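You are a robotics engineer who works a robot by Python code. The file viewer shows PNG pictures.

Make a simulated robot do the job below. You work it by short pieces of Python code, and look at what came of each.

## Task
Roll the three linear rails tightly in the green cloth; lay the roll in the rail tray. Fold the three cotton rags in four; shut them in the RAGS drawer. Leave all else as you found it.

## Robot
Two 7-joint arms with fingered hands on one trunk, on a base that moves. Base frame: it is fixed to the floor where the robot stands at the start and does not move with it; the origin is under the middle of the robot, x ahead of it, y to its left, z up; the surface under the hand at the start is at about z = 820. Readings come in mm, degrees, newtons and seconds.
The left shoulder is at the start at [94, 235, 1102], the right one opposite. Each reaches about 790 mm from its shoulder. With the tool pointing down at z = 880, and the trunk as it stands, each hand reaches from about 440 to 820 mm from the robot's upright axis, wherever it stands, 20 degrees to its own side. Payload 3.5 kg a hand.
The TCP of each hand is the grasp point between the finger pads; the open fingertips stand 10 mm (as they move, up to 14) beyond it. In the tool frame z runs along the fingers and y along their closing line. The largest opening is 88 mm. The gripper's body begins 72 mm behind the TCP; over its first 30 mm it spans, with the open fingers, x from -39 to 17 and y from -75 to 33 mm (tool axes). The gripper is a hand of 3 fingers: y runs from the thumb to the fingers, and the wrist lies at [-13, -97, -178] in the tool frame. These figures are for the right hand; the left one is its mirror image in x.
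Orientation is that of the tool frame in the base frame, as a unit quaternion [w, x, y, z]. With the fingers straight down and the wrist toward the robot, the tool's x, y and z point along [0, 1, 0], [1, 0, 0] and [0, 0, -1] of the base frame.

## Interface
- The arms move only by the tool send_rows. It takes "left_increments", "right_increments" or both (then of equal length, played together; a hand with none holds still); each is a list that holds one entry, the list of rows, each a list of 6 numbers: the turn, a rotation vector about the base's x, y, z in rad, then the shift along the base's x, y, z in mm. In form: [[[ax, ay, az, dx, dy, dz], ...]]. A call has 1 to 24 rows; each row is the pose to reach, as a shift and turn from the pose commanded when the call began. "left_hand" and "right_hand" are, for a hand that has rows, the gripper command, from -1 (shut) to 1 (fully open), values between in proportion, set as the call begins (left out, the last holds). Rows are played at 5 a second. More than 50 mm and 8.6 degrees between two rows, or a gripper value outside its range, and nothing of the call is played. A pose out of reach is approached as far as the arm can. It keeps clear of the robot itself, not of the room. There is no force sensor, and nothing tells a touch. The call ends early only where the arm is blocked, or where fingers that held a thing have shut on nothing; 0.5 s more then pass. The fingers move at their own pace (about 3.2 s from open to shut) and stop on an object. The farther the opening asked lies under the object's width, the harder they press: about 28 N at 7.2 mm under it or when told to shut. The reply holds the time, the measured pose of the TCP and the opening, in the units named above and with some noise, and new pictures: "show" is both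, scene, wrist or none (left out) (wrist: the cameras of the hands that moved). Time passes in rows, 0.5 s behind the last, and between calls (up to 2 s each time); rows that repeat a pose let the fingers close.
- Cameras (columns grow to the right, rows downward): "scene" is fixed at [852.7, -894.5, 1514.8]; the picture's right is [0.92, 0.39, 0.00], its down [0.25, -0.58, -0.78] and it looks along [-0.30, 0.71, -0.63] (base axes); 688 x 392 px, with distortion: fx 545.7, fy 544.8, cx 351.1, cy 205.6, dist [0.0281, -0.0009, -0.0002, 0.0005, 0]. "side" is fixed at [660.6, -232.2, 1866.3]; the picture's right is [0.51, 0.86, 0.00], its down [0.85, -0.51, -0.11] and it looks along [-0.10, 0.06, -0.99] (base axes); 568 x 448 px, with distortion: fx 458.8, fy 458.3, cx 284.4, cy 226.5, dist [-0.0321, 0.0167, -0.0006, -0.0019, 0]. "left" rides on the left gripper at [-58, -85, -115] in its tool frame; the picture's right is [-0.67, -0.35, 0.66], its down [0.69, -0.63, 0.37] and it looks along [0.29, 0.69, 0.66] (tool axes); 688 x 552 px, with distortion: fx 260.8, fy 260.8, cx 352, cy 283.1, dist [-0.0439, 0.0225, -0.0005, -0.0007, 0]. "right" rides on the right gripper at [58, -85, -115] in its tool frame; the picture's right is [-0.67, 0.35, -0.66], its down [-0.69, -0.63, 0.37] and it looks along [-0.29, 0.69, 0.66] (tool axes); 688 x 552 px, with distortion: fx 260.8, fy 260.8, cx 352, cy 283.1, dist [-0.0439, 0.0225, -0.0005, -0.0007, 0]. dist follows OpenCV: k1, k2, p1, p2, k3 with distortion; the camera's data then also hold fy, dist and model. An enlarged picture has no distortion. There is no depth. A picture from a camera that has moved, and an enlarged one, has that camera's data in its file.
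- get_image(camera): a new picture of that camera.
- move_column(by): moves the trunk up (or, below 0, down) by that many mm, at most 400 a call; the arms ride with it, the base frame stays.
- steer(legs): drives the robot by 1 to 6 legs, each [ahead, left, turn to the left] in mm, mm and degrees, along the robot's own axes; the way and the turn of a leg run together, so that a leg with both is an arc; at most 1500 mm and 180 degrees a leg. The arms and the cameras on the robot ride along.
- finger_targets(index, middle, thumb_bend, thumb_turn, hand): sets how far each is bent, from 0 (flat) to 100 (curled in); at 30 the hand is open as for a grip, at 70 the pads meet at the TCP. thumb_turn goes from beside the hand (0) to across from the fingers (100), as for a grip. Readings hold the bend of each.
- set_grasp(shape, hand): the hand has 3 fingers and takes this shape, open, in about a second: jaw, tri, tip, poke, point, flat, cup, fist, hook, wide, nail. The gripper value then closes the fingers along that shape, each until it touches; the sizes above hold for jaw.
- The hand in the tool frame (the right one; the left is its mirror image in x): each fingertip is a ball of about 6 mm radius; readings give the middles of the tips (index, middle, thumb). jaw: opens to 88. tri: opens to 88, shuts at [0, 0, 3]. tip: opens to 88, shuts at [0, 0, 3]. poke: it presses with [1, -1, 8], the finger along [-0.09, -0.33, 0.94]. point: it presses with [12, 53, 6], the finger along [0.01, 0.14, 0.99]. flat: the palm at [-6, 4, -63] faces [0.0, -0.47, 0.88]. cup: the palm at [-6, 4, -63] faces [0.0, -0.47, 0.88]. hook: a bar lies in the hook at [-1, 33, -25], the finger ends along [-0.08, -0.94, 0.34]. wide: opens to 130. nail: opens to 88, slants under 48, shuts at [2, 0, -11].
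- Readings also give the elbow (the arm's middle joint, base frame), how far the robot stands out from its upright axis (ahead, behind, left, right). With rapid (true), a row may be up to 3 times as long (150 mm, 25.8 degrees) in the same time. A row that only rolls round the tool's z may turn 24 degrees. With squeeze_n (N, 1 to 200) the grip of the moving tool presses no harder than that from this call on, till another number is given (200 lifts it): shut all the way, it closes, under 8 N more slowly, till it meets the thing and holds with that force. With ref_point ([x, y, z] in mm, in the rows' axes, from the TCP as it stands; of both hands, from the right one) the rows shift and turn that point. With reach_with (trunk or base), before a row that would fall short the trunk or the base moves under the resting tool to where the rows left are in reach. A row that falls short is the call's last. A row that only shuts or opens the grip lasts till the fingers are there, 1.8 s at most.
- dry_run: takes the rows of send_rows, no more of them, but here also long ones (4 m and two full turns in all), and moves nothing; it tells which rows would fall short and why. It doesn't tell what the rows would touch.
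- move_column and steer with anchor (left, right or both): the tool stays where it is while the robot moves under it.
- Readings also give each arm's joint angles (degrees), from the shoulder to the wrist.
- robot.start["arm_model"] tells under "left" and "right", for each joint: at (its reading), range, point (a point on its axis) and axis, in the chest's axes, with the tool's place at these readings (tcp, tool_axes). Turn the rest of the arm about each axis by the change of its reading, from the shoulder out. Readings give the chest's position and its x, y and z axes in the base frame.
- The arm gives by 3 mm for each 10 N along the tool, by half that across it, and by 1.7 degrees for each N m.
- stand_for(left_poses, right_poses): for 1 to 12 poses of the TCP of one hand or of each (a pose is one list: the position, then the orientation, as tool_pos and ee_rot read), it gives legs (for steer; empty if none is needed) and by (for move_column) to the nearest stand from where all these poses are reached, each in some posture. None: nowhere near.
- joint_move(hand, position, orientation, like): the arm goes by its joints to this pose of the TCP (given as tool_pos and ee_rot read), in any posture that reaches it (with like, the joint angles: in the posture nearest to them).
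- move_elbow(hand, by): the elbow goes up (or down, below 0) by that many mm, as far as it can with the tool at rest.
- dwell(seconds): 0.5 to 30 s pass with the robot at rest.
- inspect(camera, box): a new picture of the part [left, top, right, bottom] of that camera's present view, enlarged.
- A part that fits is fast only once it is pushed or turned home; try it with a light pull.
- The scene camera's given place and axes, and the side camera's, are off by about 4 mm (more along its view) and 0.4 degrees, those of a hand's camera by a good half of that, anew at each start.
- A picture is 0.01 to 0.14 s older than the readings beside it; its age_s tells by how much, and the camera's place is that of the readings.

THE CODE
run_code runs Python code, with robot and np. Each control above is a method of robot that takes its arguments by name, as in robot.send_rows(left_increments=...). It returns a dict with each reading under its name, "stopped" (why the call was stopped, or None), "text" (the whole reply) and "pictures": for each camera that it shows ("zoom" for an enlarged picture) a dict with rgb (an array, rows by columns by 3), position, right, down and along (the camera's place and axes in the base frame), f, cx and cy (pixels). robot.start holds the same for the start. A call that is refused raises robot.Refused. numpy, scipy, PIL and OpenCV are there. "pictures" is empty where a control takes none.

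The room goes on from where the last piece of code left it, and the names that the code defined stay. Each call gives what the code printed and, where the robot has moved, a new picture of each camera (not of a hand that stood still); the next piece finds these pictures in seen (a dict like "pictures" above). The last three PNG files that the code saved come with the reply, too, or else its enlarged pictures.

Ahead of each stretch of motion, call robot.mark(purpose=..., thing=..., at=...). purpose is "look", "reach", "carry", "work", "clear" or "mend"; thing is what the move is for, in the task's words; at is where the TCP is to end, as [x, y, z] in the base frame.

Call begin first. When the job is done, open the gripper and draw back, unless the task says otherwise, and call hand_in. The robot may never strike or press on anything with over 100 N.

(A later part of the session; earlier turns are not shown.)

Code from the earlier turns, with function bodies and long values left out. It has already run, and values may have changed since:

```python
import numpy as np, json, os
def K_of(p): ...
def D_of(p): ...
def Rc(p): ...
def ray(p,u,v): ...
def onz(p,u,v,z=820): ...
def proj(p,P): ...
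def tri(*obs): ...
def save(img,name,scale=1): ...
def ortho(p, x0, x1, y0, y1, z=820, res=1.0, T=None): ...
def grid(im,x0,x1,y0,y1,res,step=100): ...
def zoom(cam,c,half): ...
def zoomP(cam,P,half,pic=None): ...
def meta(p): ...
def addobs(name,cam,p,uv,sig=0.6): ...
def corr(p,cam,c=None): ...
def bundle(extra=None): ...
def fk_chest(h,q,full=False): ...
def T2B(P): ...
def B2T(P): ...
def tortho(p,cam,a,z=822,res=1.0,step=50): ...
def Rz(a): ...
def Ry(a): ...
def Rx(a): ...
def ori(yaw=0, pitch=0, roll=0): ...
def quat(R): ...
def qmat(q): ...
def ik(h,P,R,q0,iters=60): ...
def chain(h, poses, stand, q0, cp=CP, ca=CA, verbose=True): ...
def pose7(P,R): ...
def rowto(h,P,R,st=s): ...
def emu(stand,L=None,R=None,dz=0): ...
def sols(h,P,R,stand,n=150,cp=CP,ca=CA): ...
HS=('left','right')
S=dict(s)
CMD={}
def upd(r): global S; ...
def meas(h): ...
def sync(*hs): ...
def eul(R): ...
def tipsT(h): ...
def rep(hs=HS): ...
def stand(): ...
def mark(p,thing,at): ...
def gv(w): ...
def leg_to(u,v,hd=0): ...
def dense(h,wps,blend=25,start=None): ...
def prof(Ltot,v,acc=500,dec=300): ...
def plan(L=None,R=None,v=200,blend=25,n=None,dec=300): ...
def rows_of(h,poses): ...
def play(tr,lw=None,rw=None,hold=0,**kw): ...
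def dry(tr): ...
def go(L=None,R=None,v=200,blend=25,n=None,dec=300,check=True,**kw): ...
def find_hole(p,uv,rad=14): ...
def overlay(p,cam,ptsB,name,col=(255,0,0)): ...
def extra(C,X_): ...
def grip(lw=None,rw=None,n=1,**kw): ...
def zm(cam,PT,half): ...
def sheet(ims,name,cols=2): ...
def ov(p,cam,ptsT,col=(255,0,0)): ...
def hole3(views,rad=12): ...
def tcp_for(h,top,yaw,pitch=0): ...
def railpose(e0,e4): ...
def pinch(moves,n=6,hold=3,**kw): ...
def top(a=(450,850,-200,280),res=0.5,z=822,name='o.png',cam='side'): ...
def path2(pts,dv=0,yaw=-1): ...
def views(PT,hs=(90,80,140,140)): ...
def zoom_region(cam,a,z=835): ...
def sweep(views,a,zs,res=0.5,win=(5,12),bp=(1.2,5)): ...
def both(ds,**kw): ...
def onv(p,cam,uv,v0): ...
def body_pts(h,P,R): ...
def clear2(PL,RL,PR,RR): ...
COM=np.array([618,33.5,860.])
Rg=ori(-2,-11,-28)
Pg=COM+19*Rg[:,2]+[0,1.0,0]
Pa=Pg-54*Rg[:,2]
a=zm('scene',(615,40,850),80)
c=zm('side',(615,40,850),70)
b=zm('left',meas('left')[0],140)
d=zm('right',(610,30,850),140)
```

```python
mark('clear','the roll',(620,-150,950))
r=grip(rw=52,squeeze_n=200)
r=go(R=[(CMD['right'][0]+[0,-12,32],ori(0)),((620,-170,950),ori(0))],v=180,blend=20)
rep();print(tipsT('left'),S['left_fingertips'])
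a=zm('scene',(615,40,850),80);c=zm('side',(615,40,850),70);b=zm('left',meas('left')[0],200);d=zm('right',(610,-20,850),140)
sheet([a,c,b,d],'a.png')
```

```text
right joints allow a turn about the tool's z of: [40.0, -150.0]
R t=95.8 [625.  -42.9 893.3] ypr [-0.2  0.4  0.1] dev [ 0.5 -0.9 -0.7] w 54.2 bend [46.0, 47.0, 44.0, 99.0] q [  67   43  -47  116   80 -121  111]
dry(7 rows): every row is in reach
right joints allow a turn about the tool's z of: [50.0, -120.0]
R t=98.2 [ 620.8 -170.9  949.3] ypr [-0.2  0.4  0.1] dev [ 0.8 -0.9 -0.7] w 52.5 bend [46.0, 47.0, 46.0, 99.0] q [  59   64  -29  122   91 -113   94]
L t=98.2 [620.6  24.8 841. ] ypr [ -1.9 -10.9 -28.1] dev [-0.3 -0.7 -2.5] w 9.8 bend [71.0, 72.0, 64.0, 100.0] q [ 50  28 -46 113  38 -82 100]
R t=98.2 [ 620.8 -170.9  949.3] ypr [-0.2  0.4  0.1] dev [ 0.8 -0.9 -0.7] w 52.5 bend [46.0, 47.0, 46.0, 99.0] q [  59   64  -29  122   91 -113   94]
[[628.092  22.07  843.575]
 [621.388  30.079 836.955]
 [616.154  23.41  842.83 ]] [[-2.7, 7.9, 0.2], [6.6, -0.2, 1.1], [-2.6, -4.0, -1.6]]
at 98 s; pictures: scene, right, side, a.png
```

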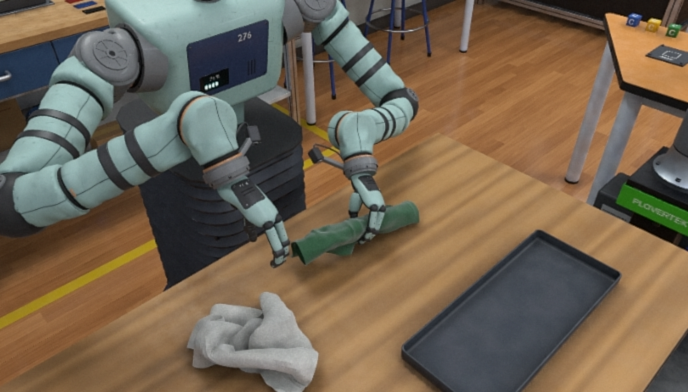

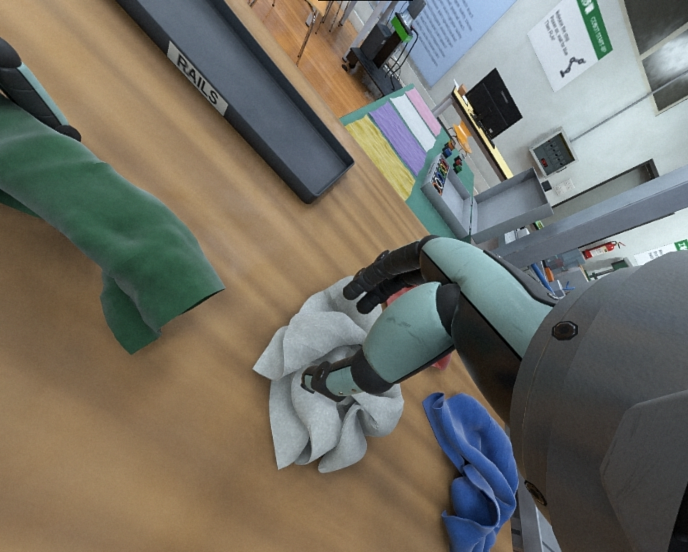

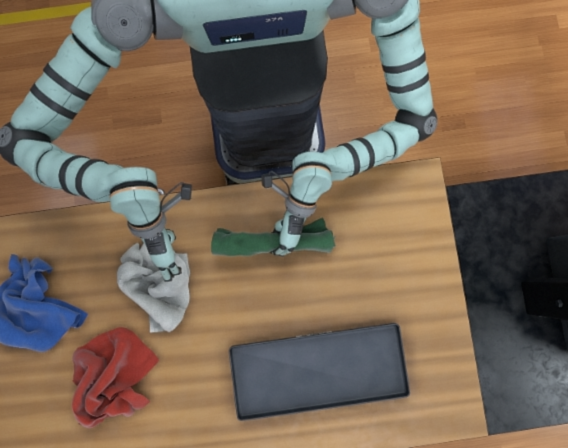

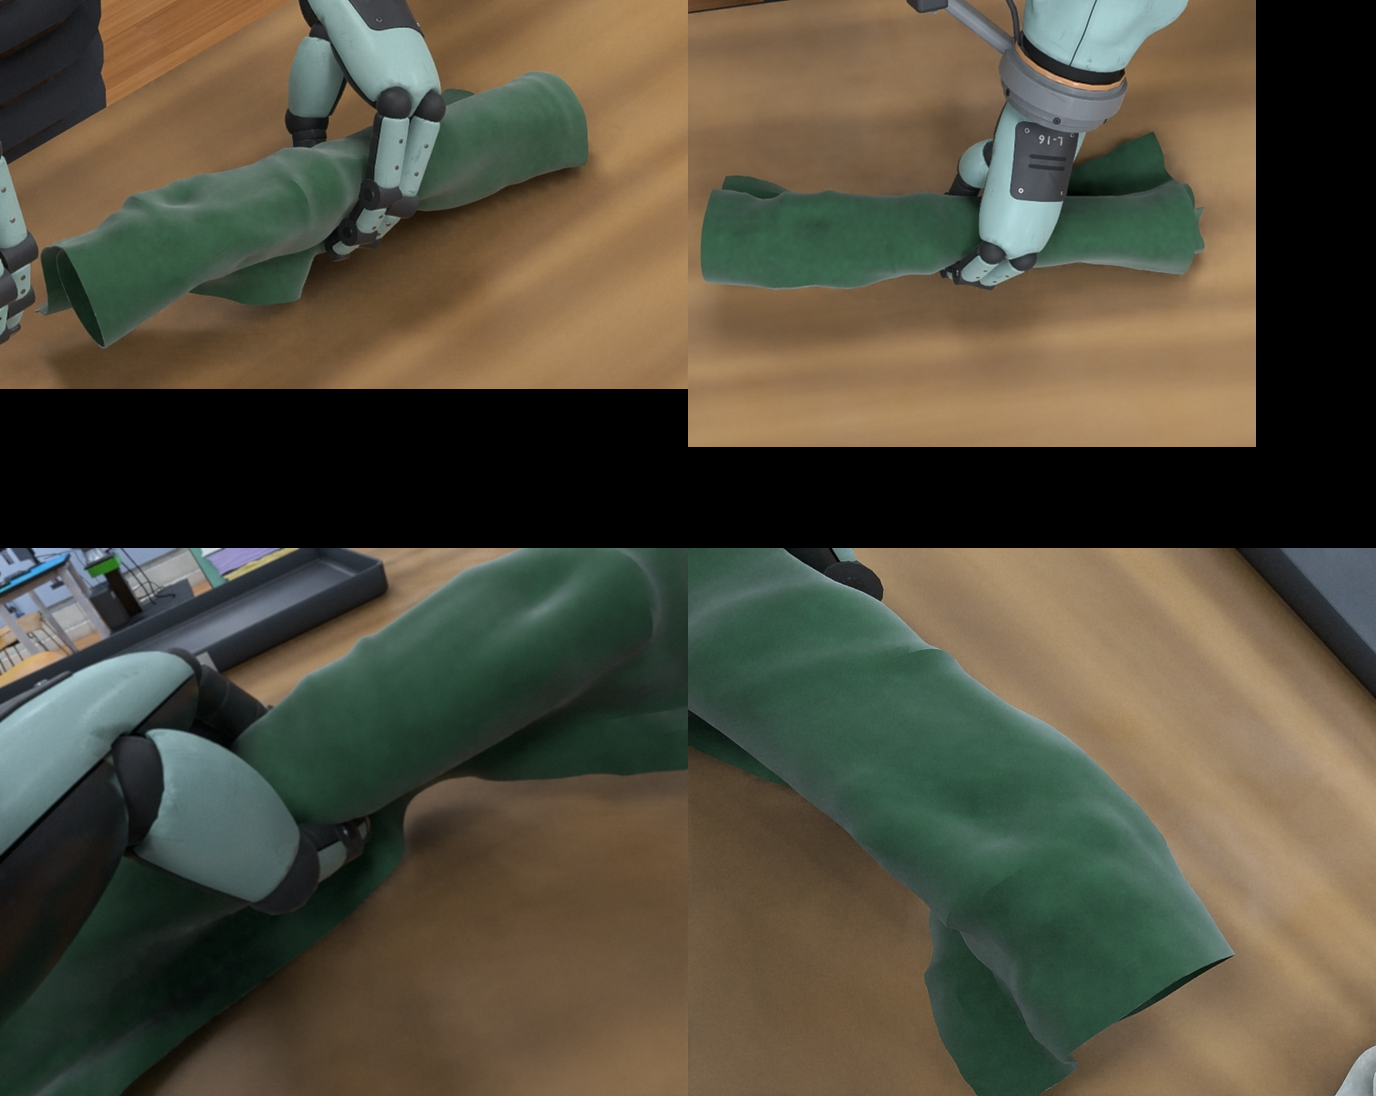

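```python
for uv,v0 in[((105,347),-103),((55,247),-103),((545,72),165),((587,165),165),((135,197),-60),((290,148),5)]: print(onv(a,'scene',uv,v0))
mark('carry','the roll',(660,50,895))
R1=Rx(17)@CMD['left'][1];print(eul(R1))
r=go(L=[((622,30,862),Rx(12)@CMD['left'][1]),((650,45,897),R1)],v=90,blend=15)
print(tipsT('left'),S['left_fingertips'])
a=zm('scene',(650,45,905),90);c=zm('side',(650,45,905),80);b=zm('left',meas('left')[0],250);d=zm('right',(650,-20,900),200)
sheet([a,c,b,d],'a.png')
```

```text
[ 624.749 -103.     866.699]
[ 598.007 -103.     901.654]
[617.271 165.    849.243]
[646.213 165.    811.146]
[595.101 -60.    898.756]
[616.016   5.    898.375]
[ -5.158  -9.931 -10.744]
dry(8 rows): every row is in reach
left joints allow a turn about the tool's z of: [300.0, -50.0]
L t=100.0 [649.7  44.7 896.5] ypr [ -5.2  -9.8 -10.8] dev [-0.3 -0.3 -0.5] w 9.8 bend [71.0, 72.0, 64.0, 100.0] q [  63   26  -44  109   55 -106   99]
[[657.131  41.315 898.146]
 [649.476  50.76  893.757]
 [645.195  42.838 897.851]] [[-2.7, 7.9, 0.2], [6.4, -1.2, 1.4], [-2.6, -4.0, -1.6]]
at 100 s; pictures: scene, left, side, a.png
```

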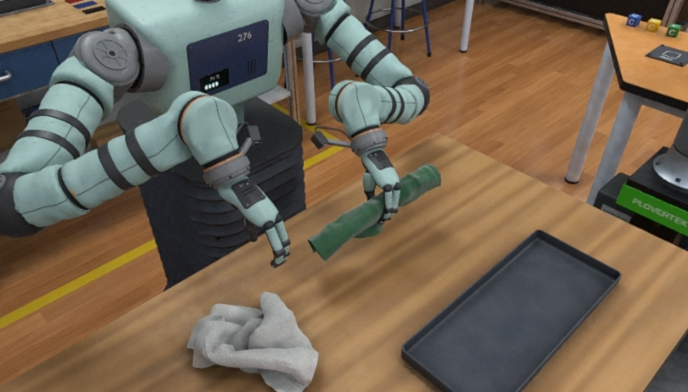

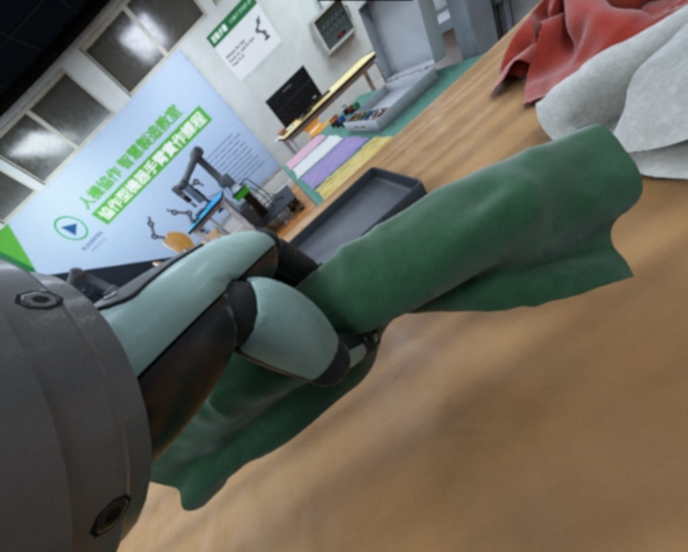

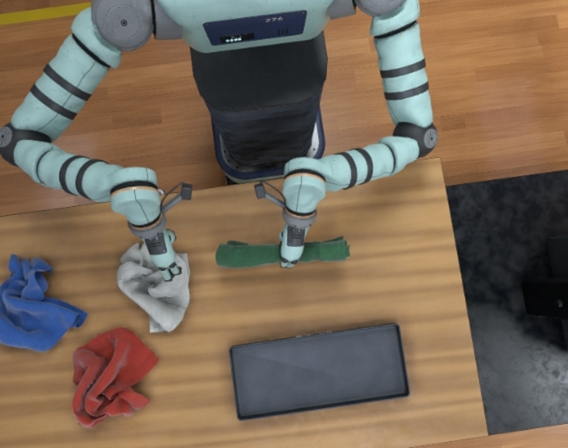

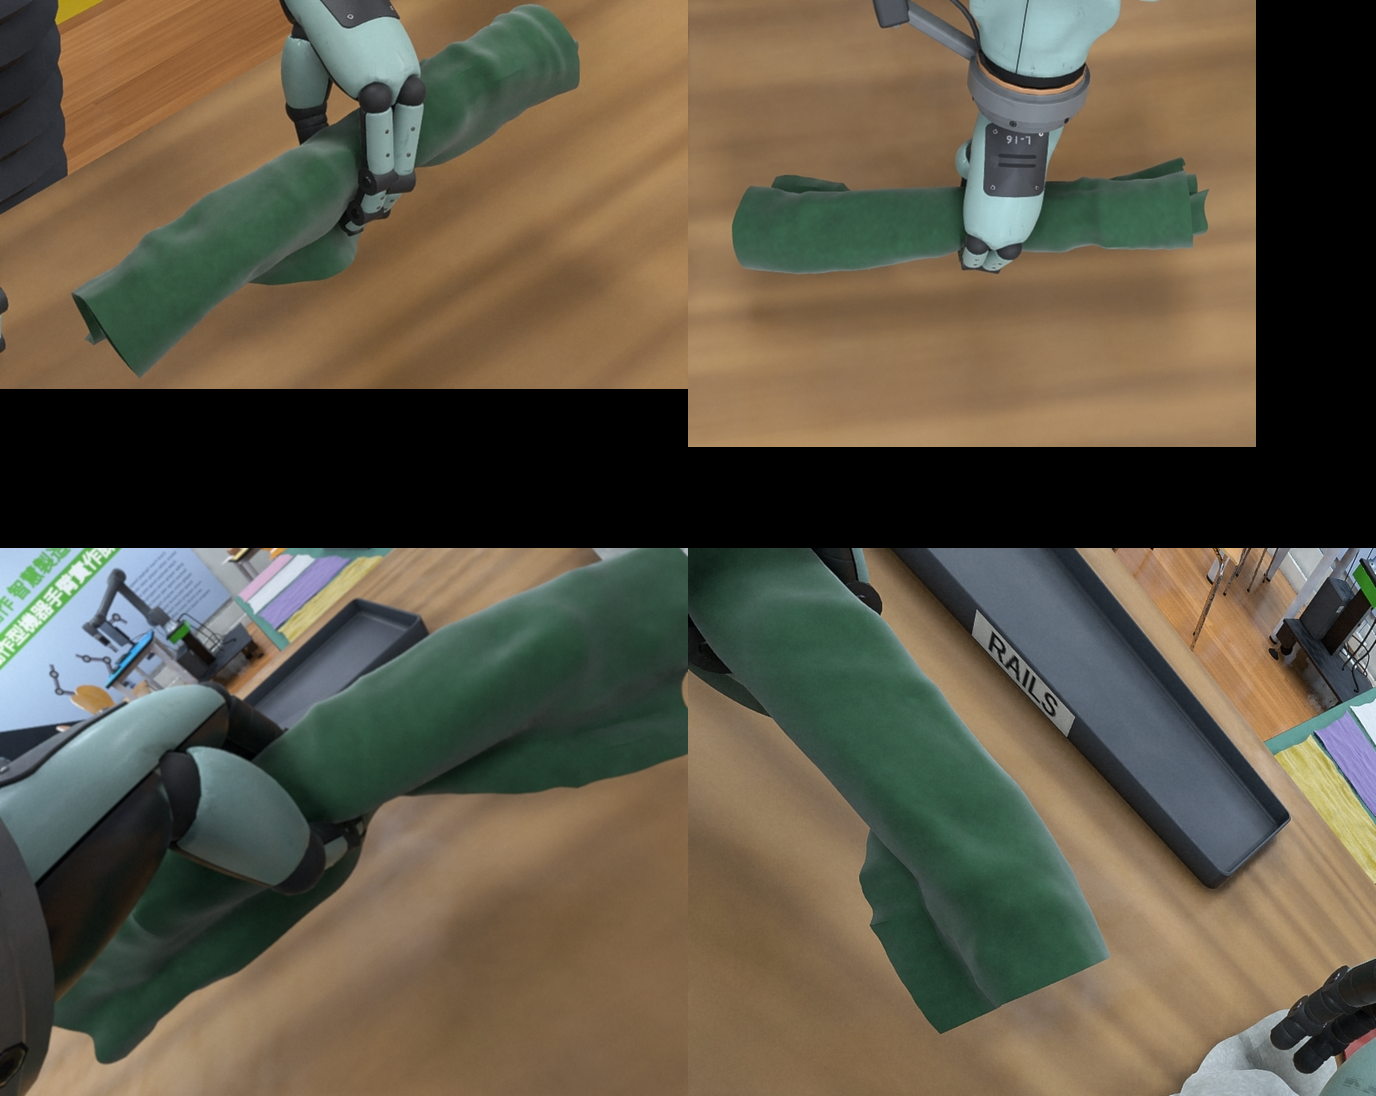

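```python
def line3(obs):
    Ns=[];ds=[]
    for p,cam,u1,u2 in obs:
        q=corr(p,cam);n=np.cross(B2T(ray(q,*u1)),B2T(ray(q,*u2)));n/=np.linalg.norm(n);Ns.append(n);ds.append(n@B2T(q['position']))
    def at(v):
        A=np.array(Ns);x=np.linalg.lstsq(A[:,[0,2]],np.array(ds)-A[:,1]*v,rcond=None)[0];return np.array([x[0],v,x[1]])
    return at
at=line3([(a,'scene',(192,268),(487,84)),(c,'side',(120,231),(430,214))]);print(at(-50),at(50),at(150))
print('tip',hole3([(a,'scene',(139,377)),(d,'right',(421,409))],3),'tail corner',hole3([(a,'scene',(88,343)),(d,'right',(253,485))],3))
print(onv(a,'scene',(300,285),25),onv(a,'scene',(578,80),185))
print(B2T(onz(corr(c,'side'),46,232,910)),B2T(onz(corr(c,'side'),506,212,920)))
print(stand())
```

```text
[640.717 -50.    910.042] [649.387  50.    918.916] [658.057 150.    927.79 ]
tip (array([660.016, -92.031, 892.966]), array([0.7, 0.7])) tail corner (array([602.384, -70.522, 858.343]), array([0., 0.]))
[641.219  25.    857.105] [670.838 185.    908.715]
[635.226 -94.835 910.   ] [660.965 174.957 920.   ]
[103.197  56.607   0.244]
at 100 s; pictures: none, as the robot has not moved
```

```python
RL=Rx(-5)@Rz(5)@CMD['left'][1];print(eul(RL))
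def tray_path(): return [((800,80,905),RL),((1033,95,897),Ry(-10)@RL),((1033,95,857),Ry(-10)@RL),((968,95,856),Ry(-10)@RL),((938,95,838),Ry(-6)@RL),((912,95,834),RL)]
for adv in(60,80,100,120):
    tr=plan(L=[(np.array(p)-[adv,0,0],R) for p,R in tray_path()]);print(adv,end=' ');dry(tr)
b=zm('scene',(840,-90,830),35);b2=zm('side',(840,-90,830),30);b3=zm('scene',(980,270,830),35);b4=zm('side',(980,270,830),30)
sheet([b,b2,b3,b4],'a.png')
```

```text
[  0.717  -9.906 -15.82 ]
60 dry(16 rows): left hand would fall short: row 9, 10, 11, 12 (row 9: the arm is stretched; short by 39.0 mm and 2.0 degrees; another posture of the arm reaches the last pose; with reach_with the robot looks for a place from which the rows are in reach)
80 dry(15 rows): left hand would fall short: row 8, 9, 10, 11 (row 8: the arm is stretched; short by 8.0 mm and 0.0 degrees; another posture of the arm reaches the last pose; with reach_with the robot looks for a place from which the rows are in reach)
100 dry(15 rows): left hand would fall short: row 9, 10 (row 9: the arm is stretched; short by 23.0 mm and 1.0 degrees; another posture of the arm reaches the last pose; with reach_with the robot looks for a place from which the rows are in reach)
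120 dry(14 rows): left hand would fall short: row 9 (row 9: the arm is stretched; short by 8.0 mm and 0.0 degrees; another posture of the arm reaches the last pose; with reach_with the robot looks for a place from which the rows are in reach)
at 100 s; pictures: scene, side, a.png
```

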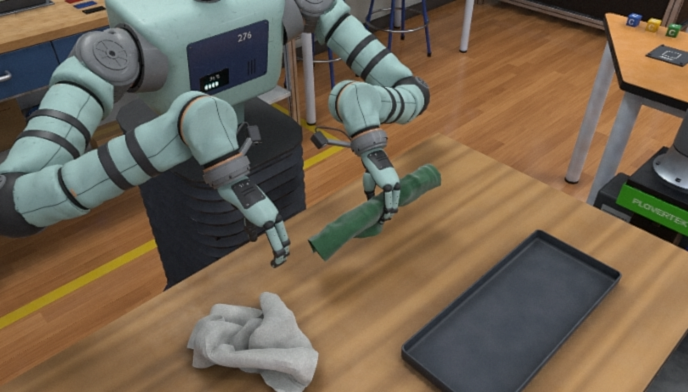

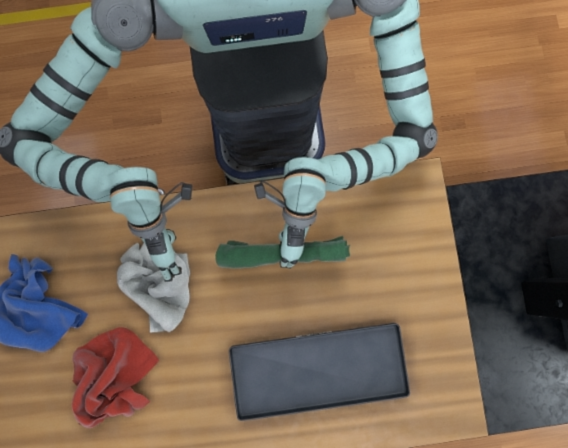

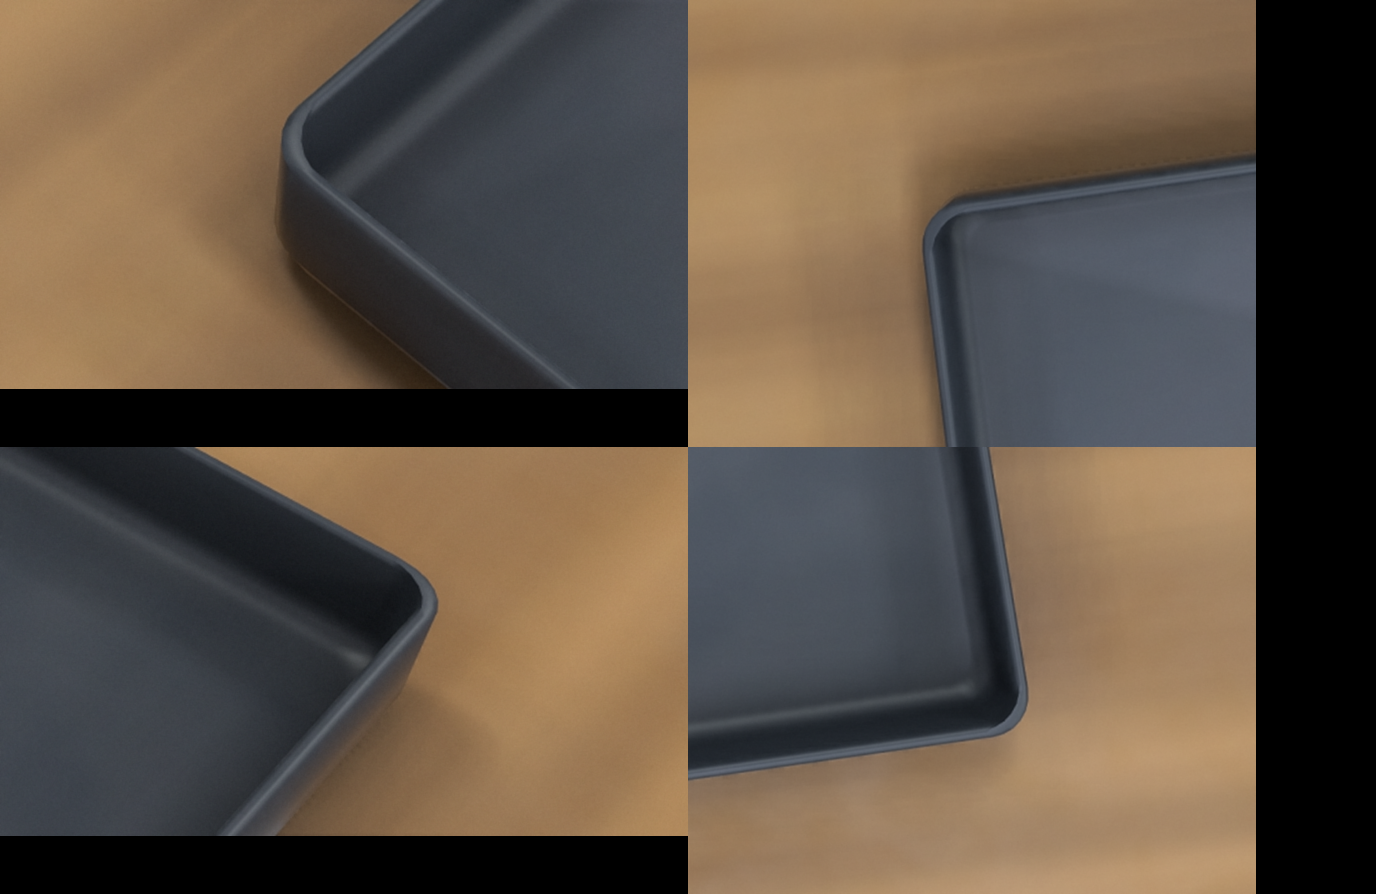

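```python
rep()
print('rim',hole3([(b,'scene',(293,135)),(b2,'side',(250,215))],2),hole3([(b3,'scene',(429,152)),(b4,'side',(329,275))],2))
pS=robot.get_image(camera='scene')['pictures']['scene'];pD=robot.get_image(camera='side')['pictures']['side']
print('column top front',hole3([(pS,'scene',(301,130)),(pD,'side',(325,72))],2))
for z in(750,800,850): print(z,B2T(onz(corr(pD,'side'),265,88,z)),B2T(onz(corr(pS,'scene'),301,130,z)))
def tray_path(): return [((800,80,905),RL),((1030,95,897),Ry(-14)@RL),((1030,95,858),Ry(-14)@RL),((968,95,857),Ry(-14)@RL),((938,95,839),Ry(-8)@RL),((912,95,835),RL)]
for adv in(110,125,140):
    tr=plan(L=[(np.array(p)-[adv,0,0],R) for p,R in tray_path()]);print(adv,end=' ');dry(tr)
```

```text
L t=100.0 [649.7  44.7 896.5] ypr [ -5.2  -9.8 -10.8] dev [-0.3 -0.3 -0.5] w 9.8 bend [71.0, 72.0, 64.0, 100.0] q [  63   26  -44  109   55 -106   99]
R t=100.0 [ 620.9 -170.3  949.2] ypr [-0.2  0.4  0.1] dev [ 0.9 -0.3 -0.8] w 52.5 bend [46.0, 47.0, 46.0, 99.0] q [  59   64  -30  122   91 -113   95]
rim (array([833.398, -96.572, 845.118]), array([0.4, 0.4])) (array([988.252, 274.54 , 843.984]), array([0.4, 0.4]))
column top front (array([230.431, 203.403, 824.434]), array([4.7, 4.7]))
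750 [215.381  57.472 750.   ] [140.658 283.727 750.   ]
800 [236.98   56.838 800.   ] [205.675 232.995 800.   ]
850 [258.579  56.204 850.   ] [270.692 182.263 850.   ]
110 dry(15 rows): left hand would fall short: row 9 (row 9: the arm is stretched; short by 5.0 mm and 0.0 degrees; another posture of the arm reaches the last pose; with reach_with the robot looks for a place from which the rows are in reach)
125 dry(14 rows): every row is in reach
140 dry(14 rows): every row is in reach
at 100 s; pictures: scene, side
```

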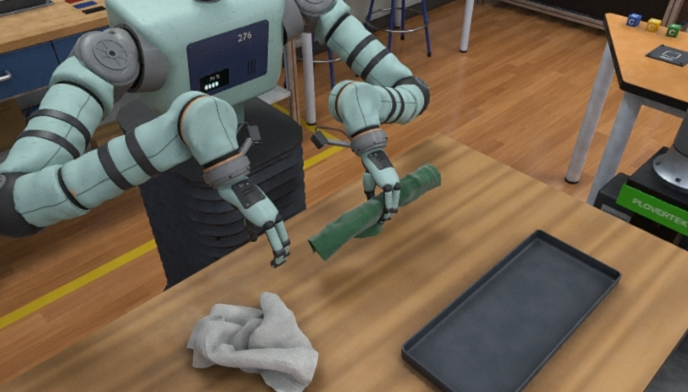

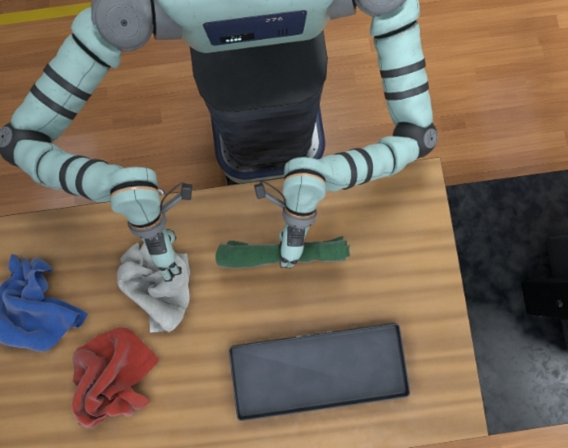

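```python
mark('carry','the roll',(912,95,835))
st0=stand();old={h:CMD[h] for h in HS};m0={h:meas(h) for h in HS}
def drive(u,v,hd=0):
    m0={h:meas(h) for h in HS}
    r=upd(robot.steer(legs=[leg_to(u,v,hd)]))
    for h in HS:
        P,R=meas(h);dR=R@m0[h][1].T;dR=Rz(np.degrees(np.arctan2(dR[1,0],dR[0,0])))
        CMD[h]=(P+dR@(CMD[h][0]-m0[h][0]),dR@CMD[h][1])
    print('stand',stand());rep();return r
r=drive(233,56)
r=go(L=[((880,80,905),Ry(-6)@RL),((1030,95,899),Ry(-14)@RL),((1030,95,862),Ry(-14)@RL)],v=150,blend=25,dec=150)
print(tipsT('left'))
a=zm('scene',(1020,90,865),90);c=zm('side',(1020,90,865),80);b=zm('left',meas('left')[0],250);d=zm('right',(1020,20,860),80)
sheet([a,c,b,d],'a.png')
```

```text
stand [227.585  53.663  -0.156]
L t=105.6 [778.3  40.4 897.4] ypr [ -5.4  -9.9 -10.9] dev [-0.3 -0.3 -0.5] w 9.8 bend [71.0, 72.0, 64.0, 100.0] q [  63   26  -44  109   55 -106   99]
R t=105.6 [ 747.7 -174.8  950.7] ypr [-0.6  0.2  0.1] dev [ 0.9 -0.3 -0.8] w 52.5 bend [46.0, 47.0, 46.0, 99.0] q [  59   64  -29  123   91 -113   95]
dry(13 rows): every row is in reach
left joints allow a turn about the tool's z of: [10.0, -30.0]
L t=109.4 [1030.4   95.7  861.8] ypr [  0.5 -24.1 -15.9] dev [ 0.4  0.7 -0.2] w 5.2 bend [70.0, 73.0, 66.0, 99.0] q [ 80  18 -46  38  35 -34  60]
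[[1036.395   89.602  864.985]
 [1028.688  103.441  857.469]
 [1026.004   91.606  861.974]]
at 110 s; pictures: scene, right, left, side, a.png
```

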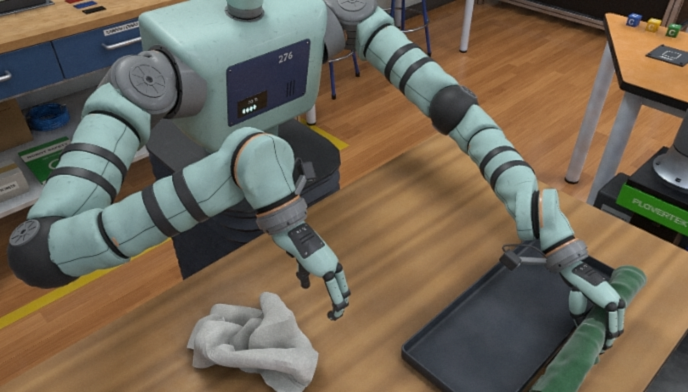

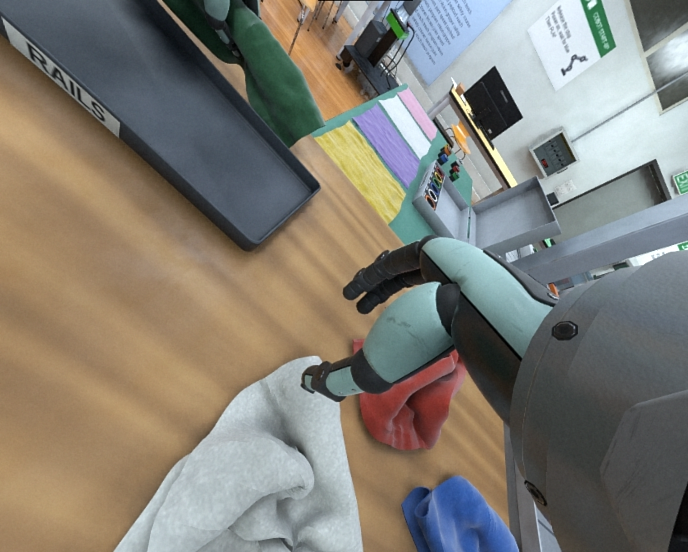

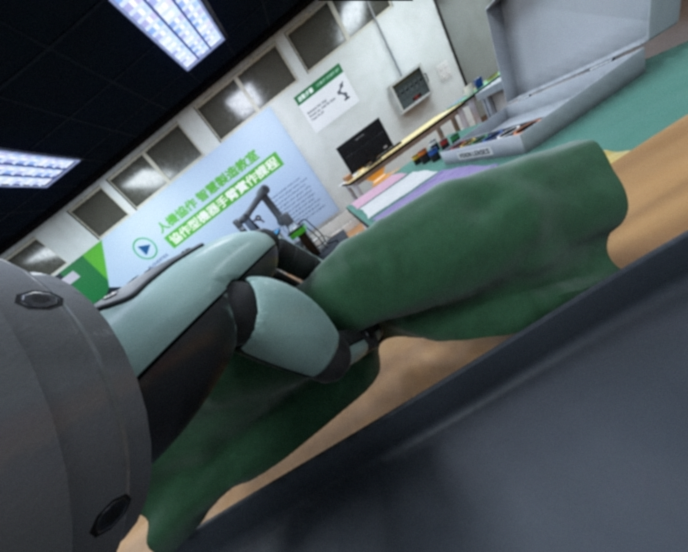

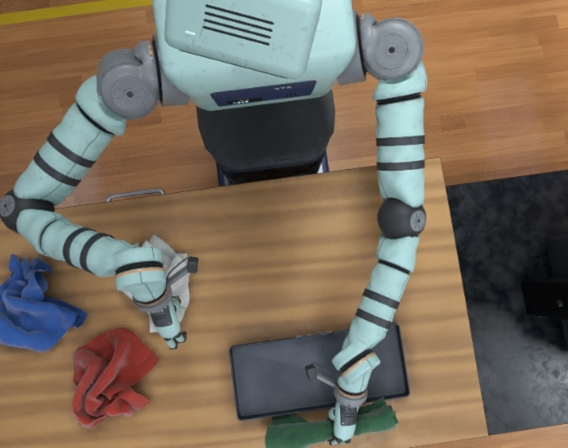

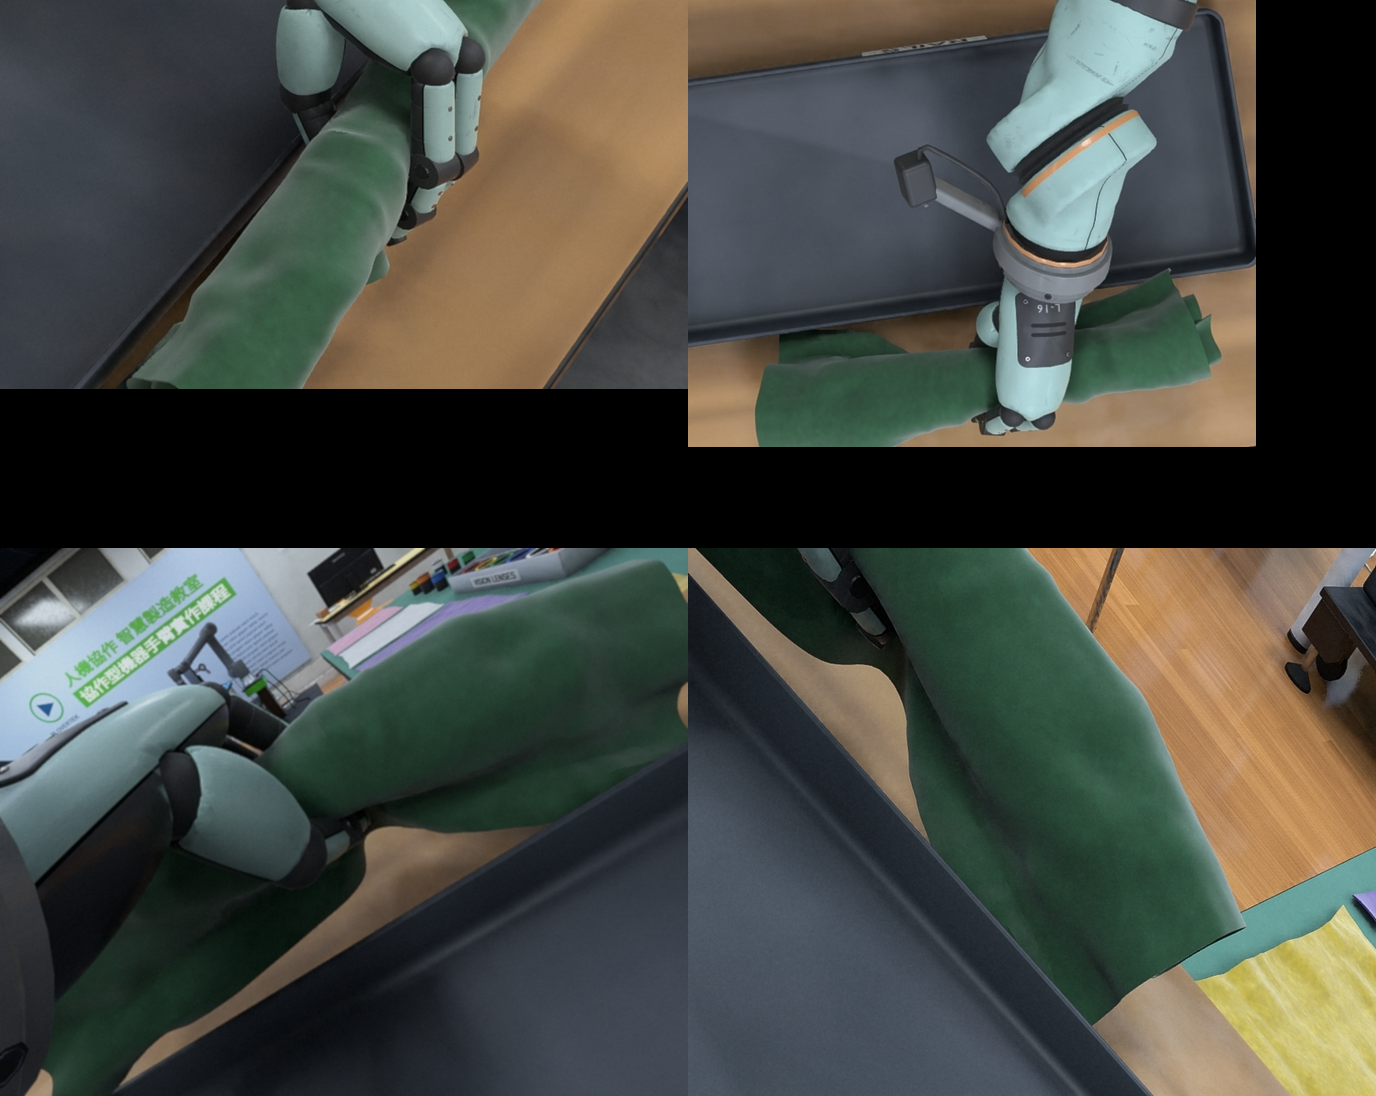

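```python
a=zm('scene',(1010,200,865),45);c=zm('side',(1010,200,865),40);b=robot.inspect(camera='left',box=[100,380,320,552])['pictures']['zoom'];d=zm('right',(1010,200,865),60)
e=zm('side',(1020,90,865),75);f=zm('scene',(1020,-30,865),60)
sheet([a,c,b,d,e,f],'a.png')
```

```text
at 110 s; pictures: a.png
```

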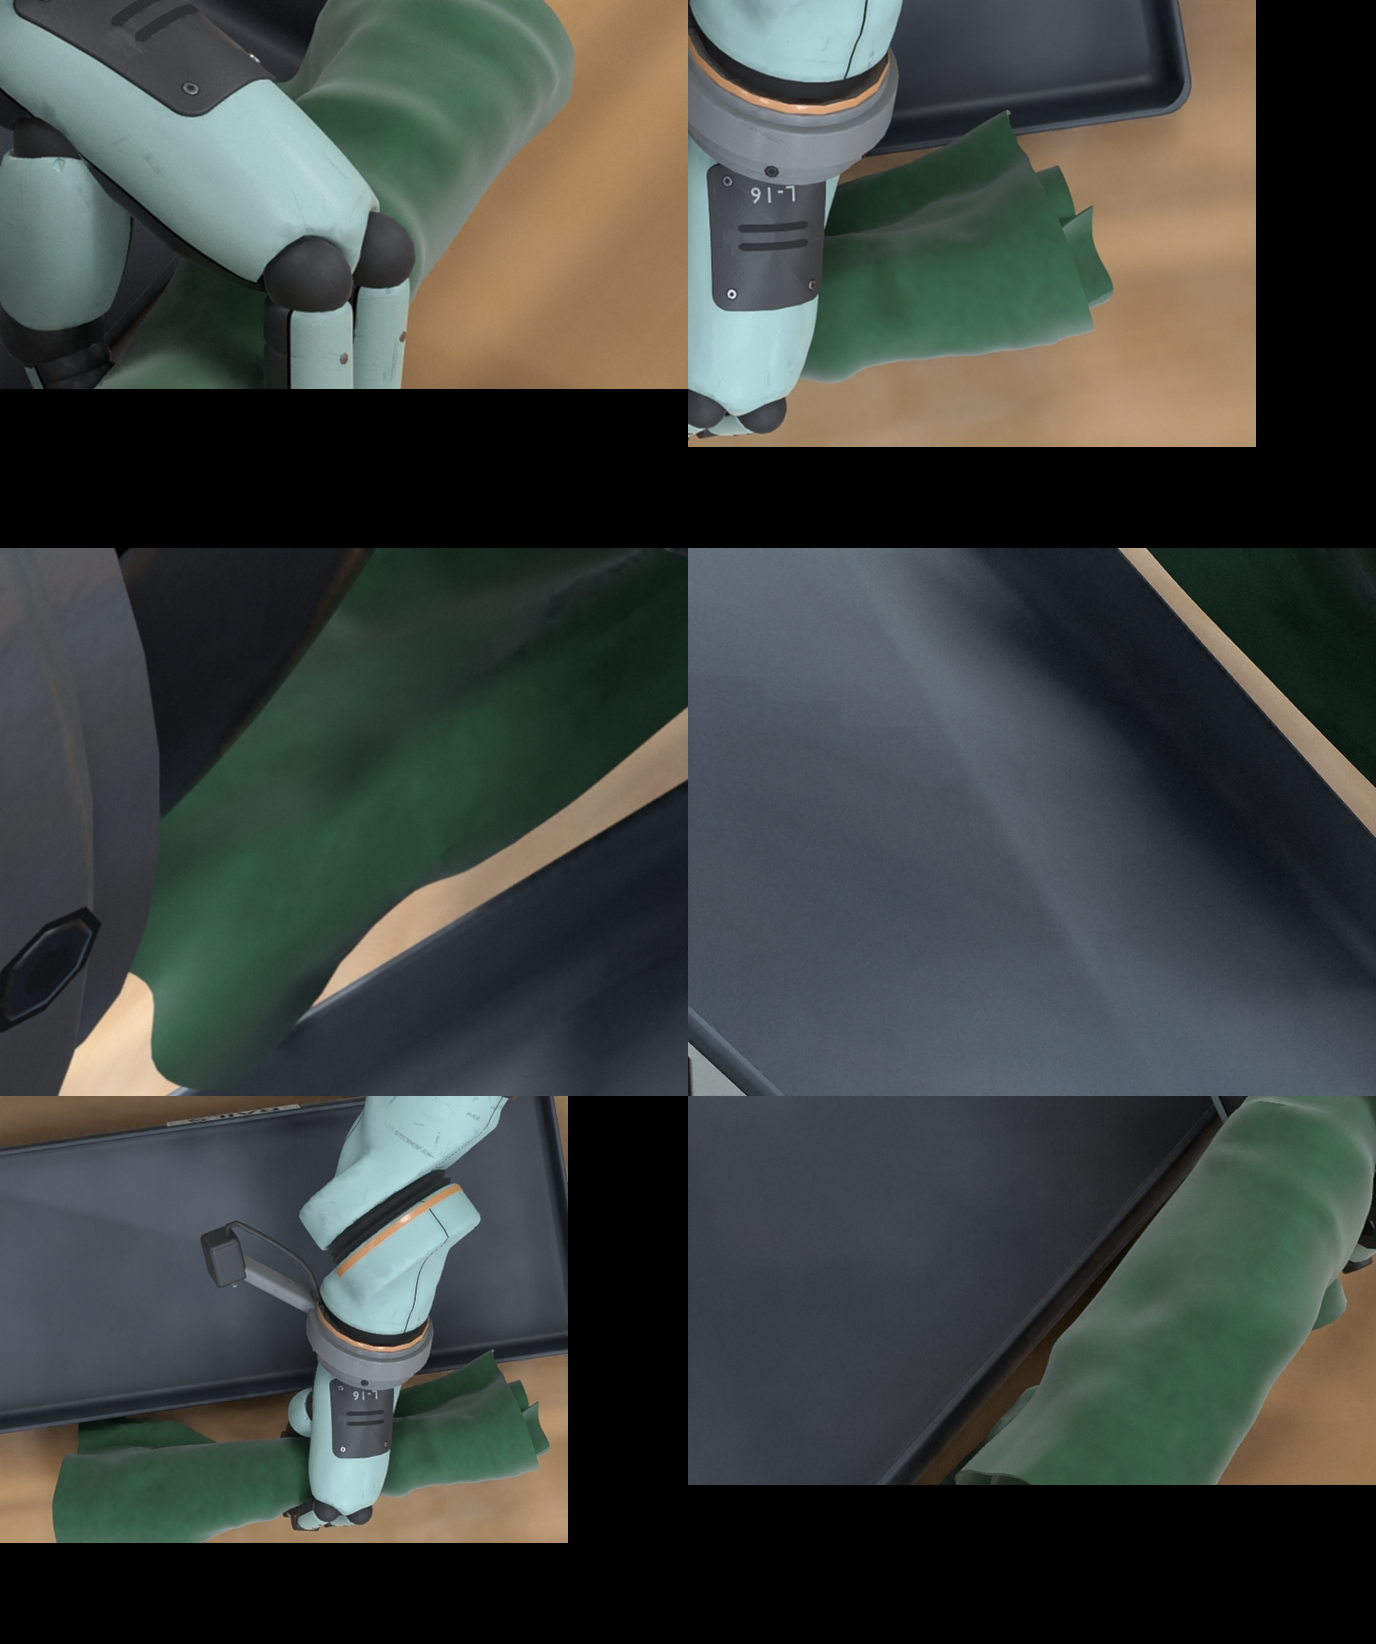

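```python
print(hole3([(c,'side',(319,113)),(b,'left',(205,536))],2))
at=line3([(seen['scene'],'scene',(563,380),(628,281)),(e,'side',(100,402),(480,343))]);print(at(-10),at(90),at(190))
```

```text
(array([980.414, 217.267, 854.542]), array([0.8, 0.8]))
[1028.225  -10.     862.779] [1021.444   90.     879.952] [1014.663  190.     897.124]
at 110 s; pictures: none, as the robot has not moved
```

```python
Rn=CMD['left'][1];R2=Rx(-10.5)@Rz(-4)@Rn;print(eul(R2))
mark('carry','the roll',(915,97,838))
r=go(L=[((1039,96,863),Rx(-3)@Rz(-4)@Rn),((1037,97,860),R2),((966,97,860),R2),((938,97,842),Ry(5)@R2),((915,97,838.5),Ry(12)@R2)],v=85,blend=10,dec=150)
print(tipsT('left'))
a=zm('scene',(920,90,845),95);c=zm('side',(920,90,845),85);b=zm('left',meas('left')[0],280);d=zm('right',(920,10,840),90)
sheet([a,c,b,d],'a.png')
```

```text
[  1.459 -24.068 -27.504]
dry(15 rows): every row is in reach
left joints allow a turn about the tool's z of: [20.0, -100.0]
L t=113.8 [915.8  97.2 837.4] ypr [  1.4 -11.9 -27. ] dev [ 0.8  0.2 -1.1] w 5.2 bend [70.0, 74.0, 66.0, 99.0] q [ 60  29 -38  79  46 -57  73]
[[922.124  91.439 840.402]
 [913.335 104.148 832.117]
 [911.382  93.507 839.225]]
at 114 s; pictures: scene, left, side, a.png
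```

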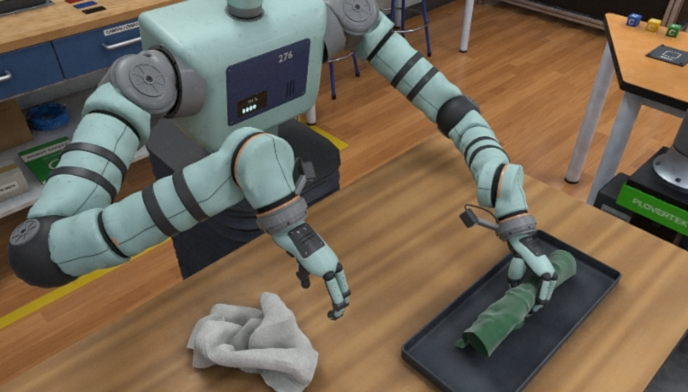

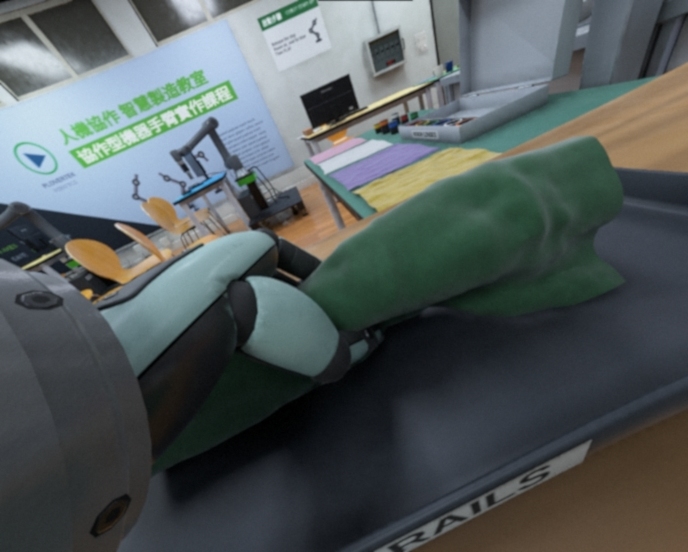

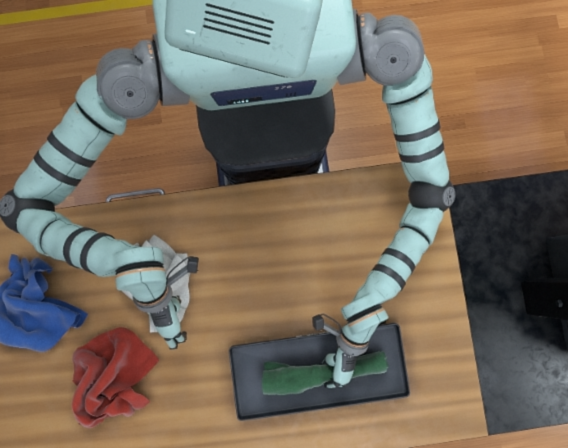

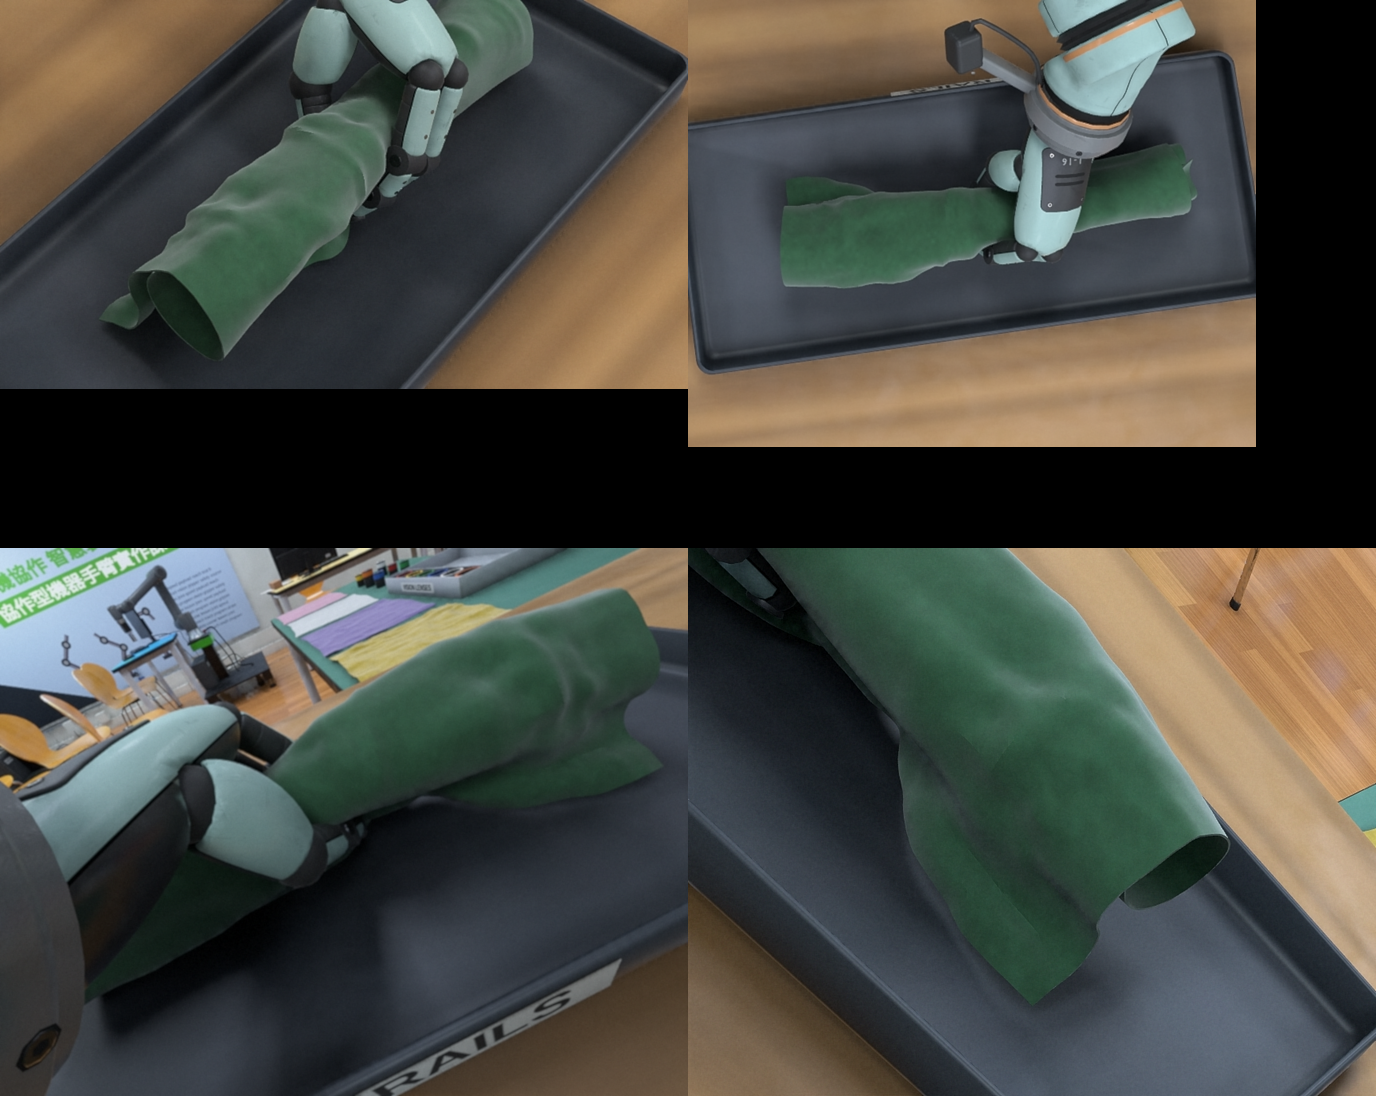

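```python
print('corner',hole3([(a,'scene',(100,319)),(c,'side',(100,179)),(d,'right',(347,455))],2))
print('ring far',hole3([(a,'scene',(222,358)),(c,'side',(97,285)),(d,'right',(540,300))],2))
at=line3([(a,'scene',(240,240),(487,45)),(c,'side',(190,237),(450,186))]);print(at(-10),at(90),at(190))
im=top((830,1000,-110,290),res=0.35,z=848,name='o.png')
for uv in[(300,400),(250,370),(215,300),(212,190)]: print(B2T(onz(corr(d,'right'),*uv,825)))
```

```text
corner (array([878.489, -28.9  , 827.396]), array([0.6, 1.2, 1. ]))
ring far (array([937.286, -35.537, 871.981]), array([2.8, 1.6, 3.3]))
[913.014 -10.    883.687] [912.35   90.    862.561] [911.685 190.    841.435]
[883.671  -9.323 825.   ]
[878.404   3.463 825.   ]
[888.338  24.226 825.   ]
[919.742  53.753 825.   ]
at 114 s; pictures: o.png
```

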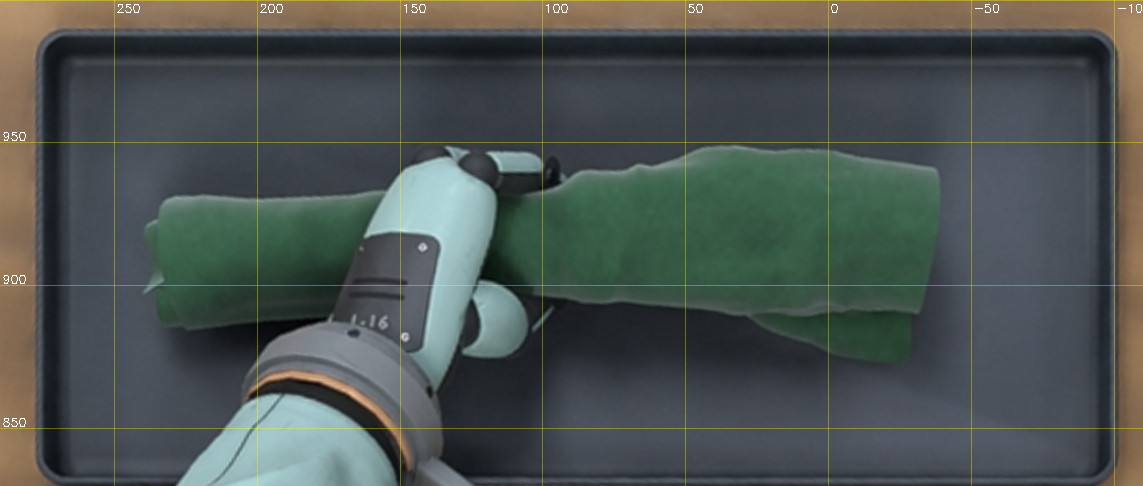

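```python
Rg=ori(0,-12,10);Pg=np.array([917,-3,877.])+22*Rg[:,2];Pa=Pg-62*Rg[:,2]
tr=plan(R=[((850,-90,950),ori(0,-7,6)),(Pa,Rg),(Pg,Rg)],v=140,blend=18,dec=150)
print(np.round([clear2(*CMD['left'],p,R) for p,R in tr['right']]))
mark('mend','free end of the green cloth',Pg)
if dry(tr): r=play(tr,rw=82)
print(tipsT('right'))
a=zm('scene',(920,60,850),95);c=zm('side',(920,90,845),85);b=zm('left',(915,10,850),150);d=zm('right',meas('right')[0],200)
sheet([a,c,b,d],'a.png')
```

```text
[224. 206. 189. 173. 155. 135. 112.  89.  67.  47.  32.  23.  18.  17.]
dry(14 rows): every row is in reach
right joints allow a turn about the tool's z of: [80.0, -80.0]
R t=117.4 [923.9   0.5 854.1] ypr [ -0.1 -11.7  10. ] dev [ 2.4 -0.3 -1.7] w 81.2 bend [33.0, 33.0, 33.0, 98.0] q [ 69  26 -43  76  45 -74  77]
[[968.496   6.302 859.716]
 [970.945  -8.65  858.586]
 [877.152   0.82  843.122]]
at 117 s; pictures: scene, right, side, a.png
```

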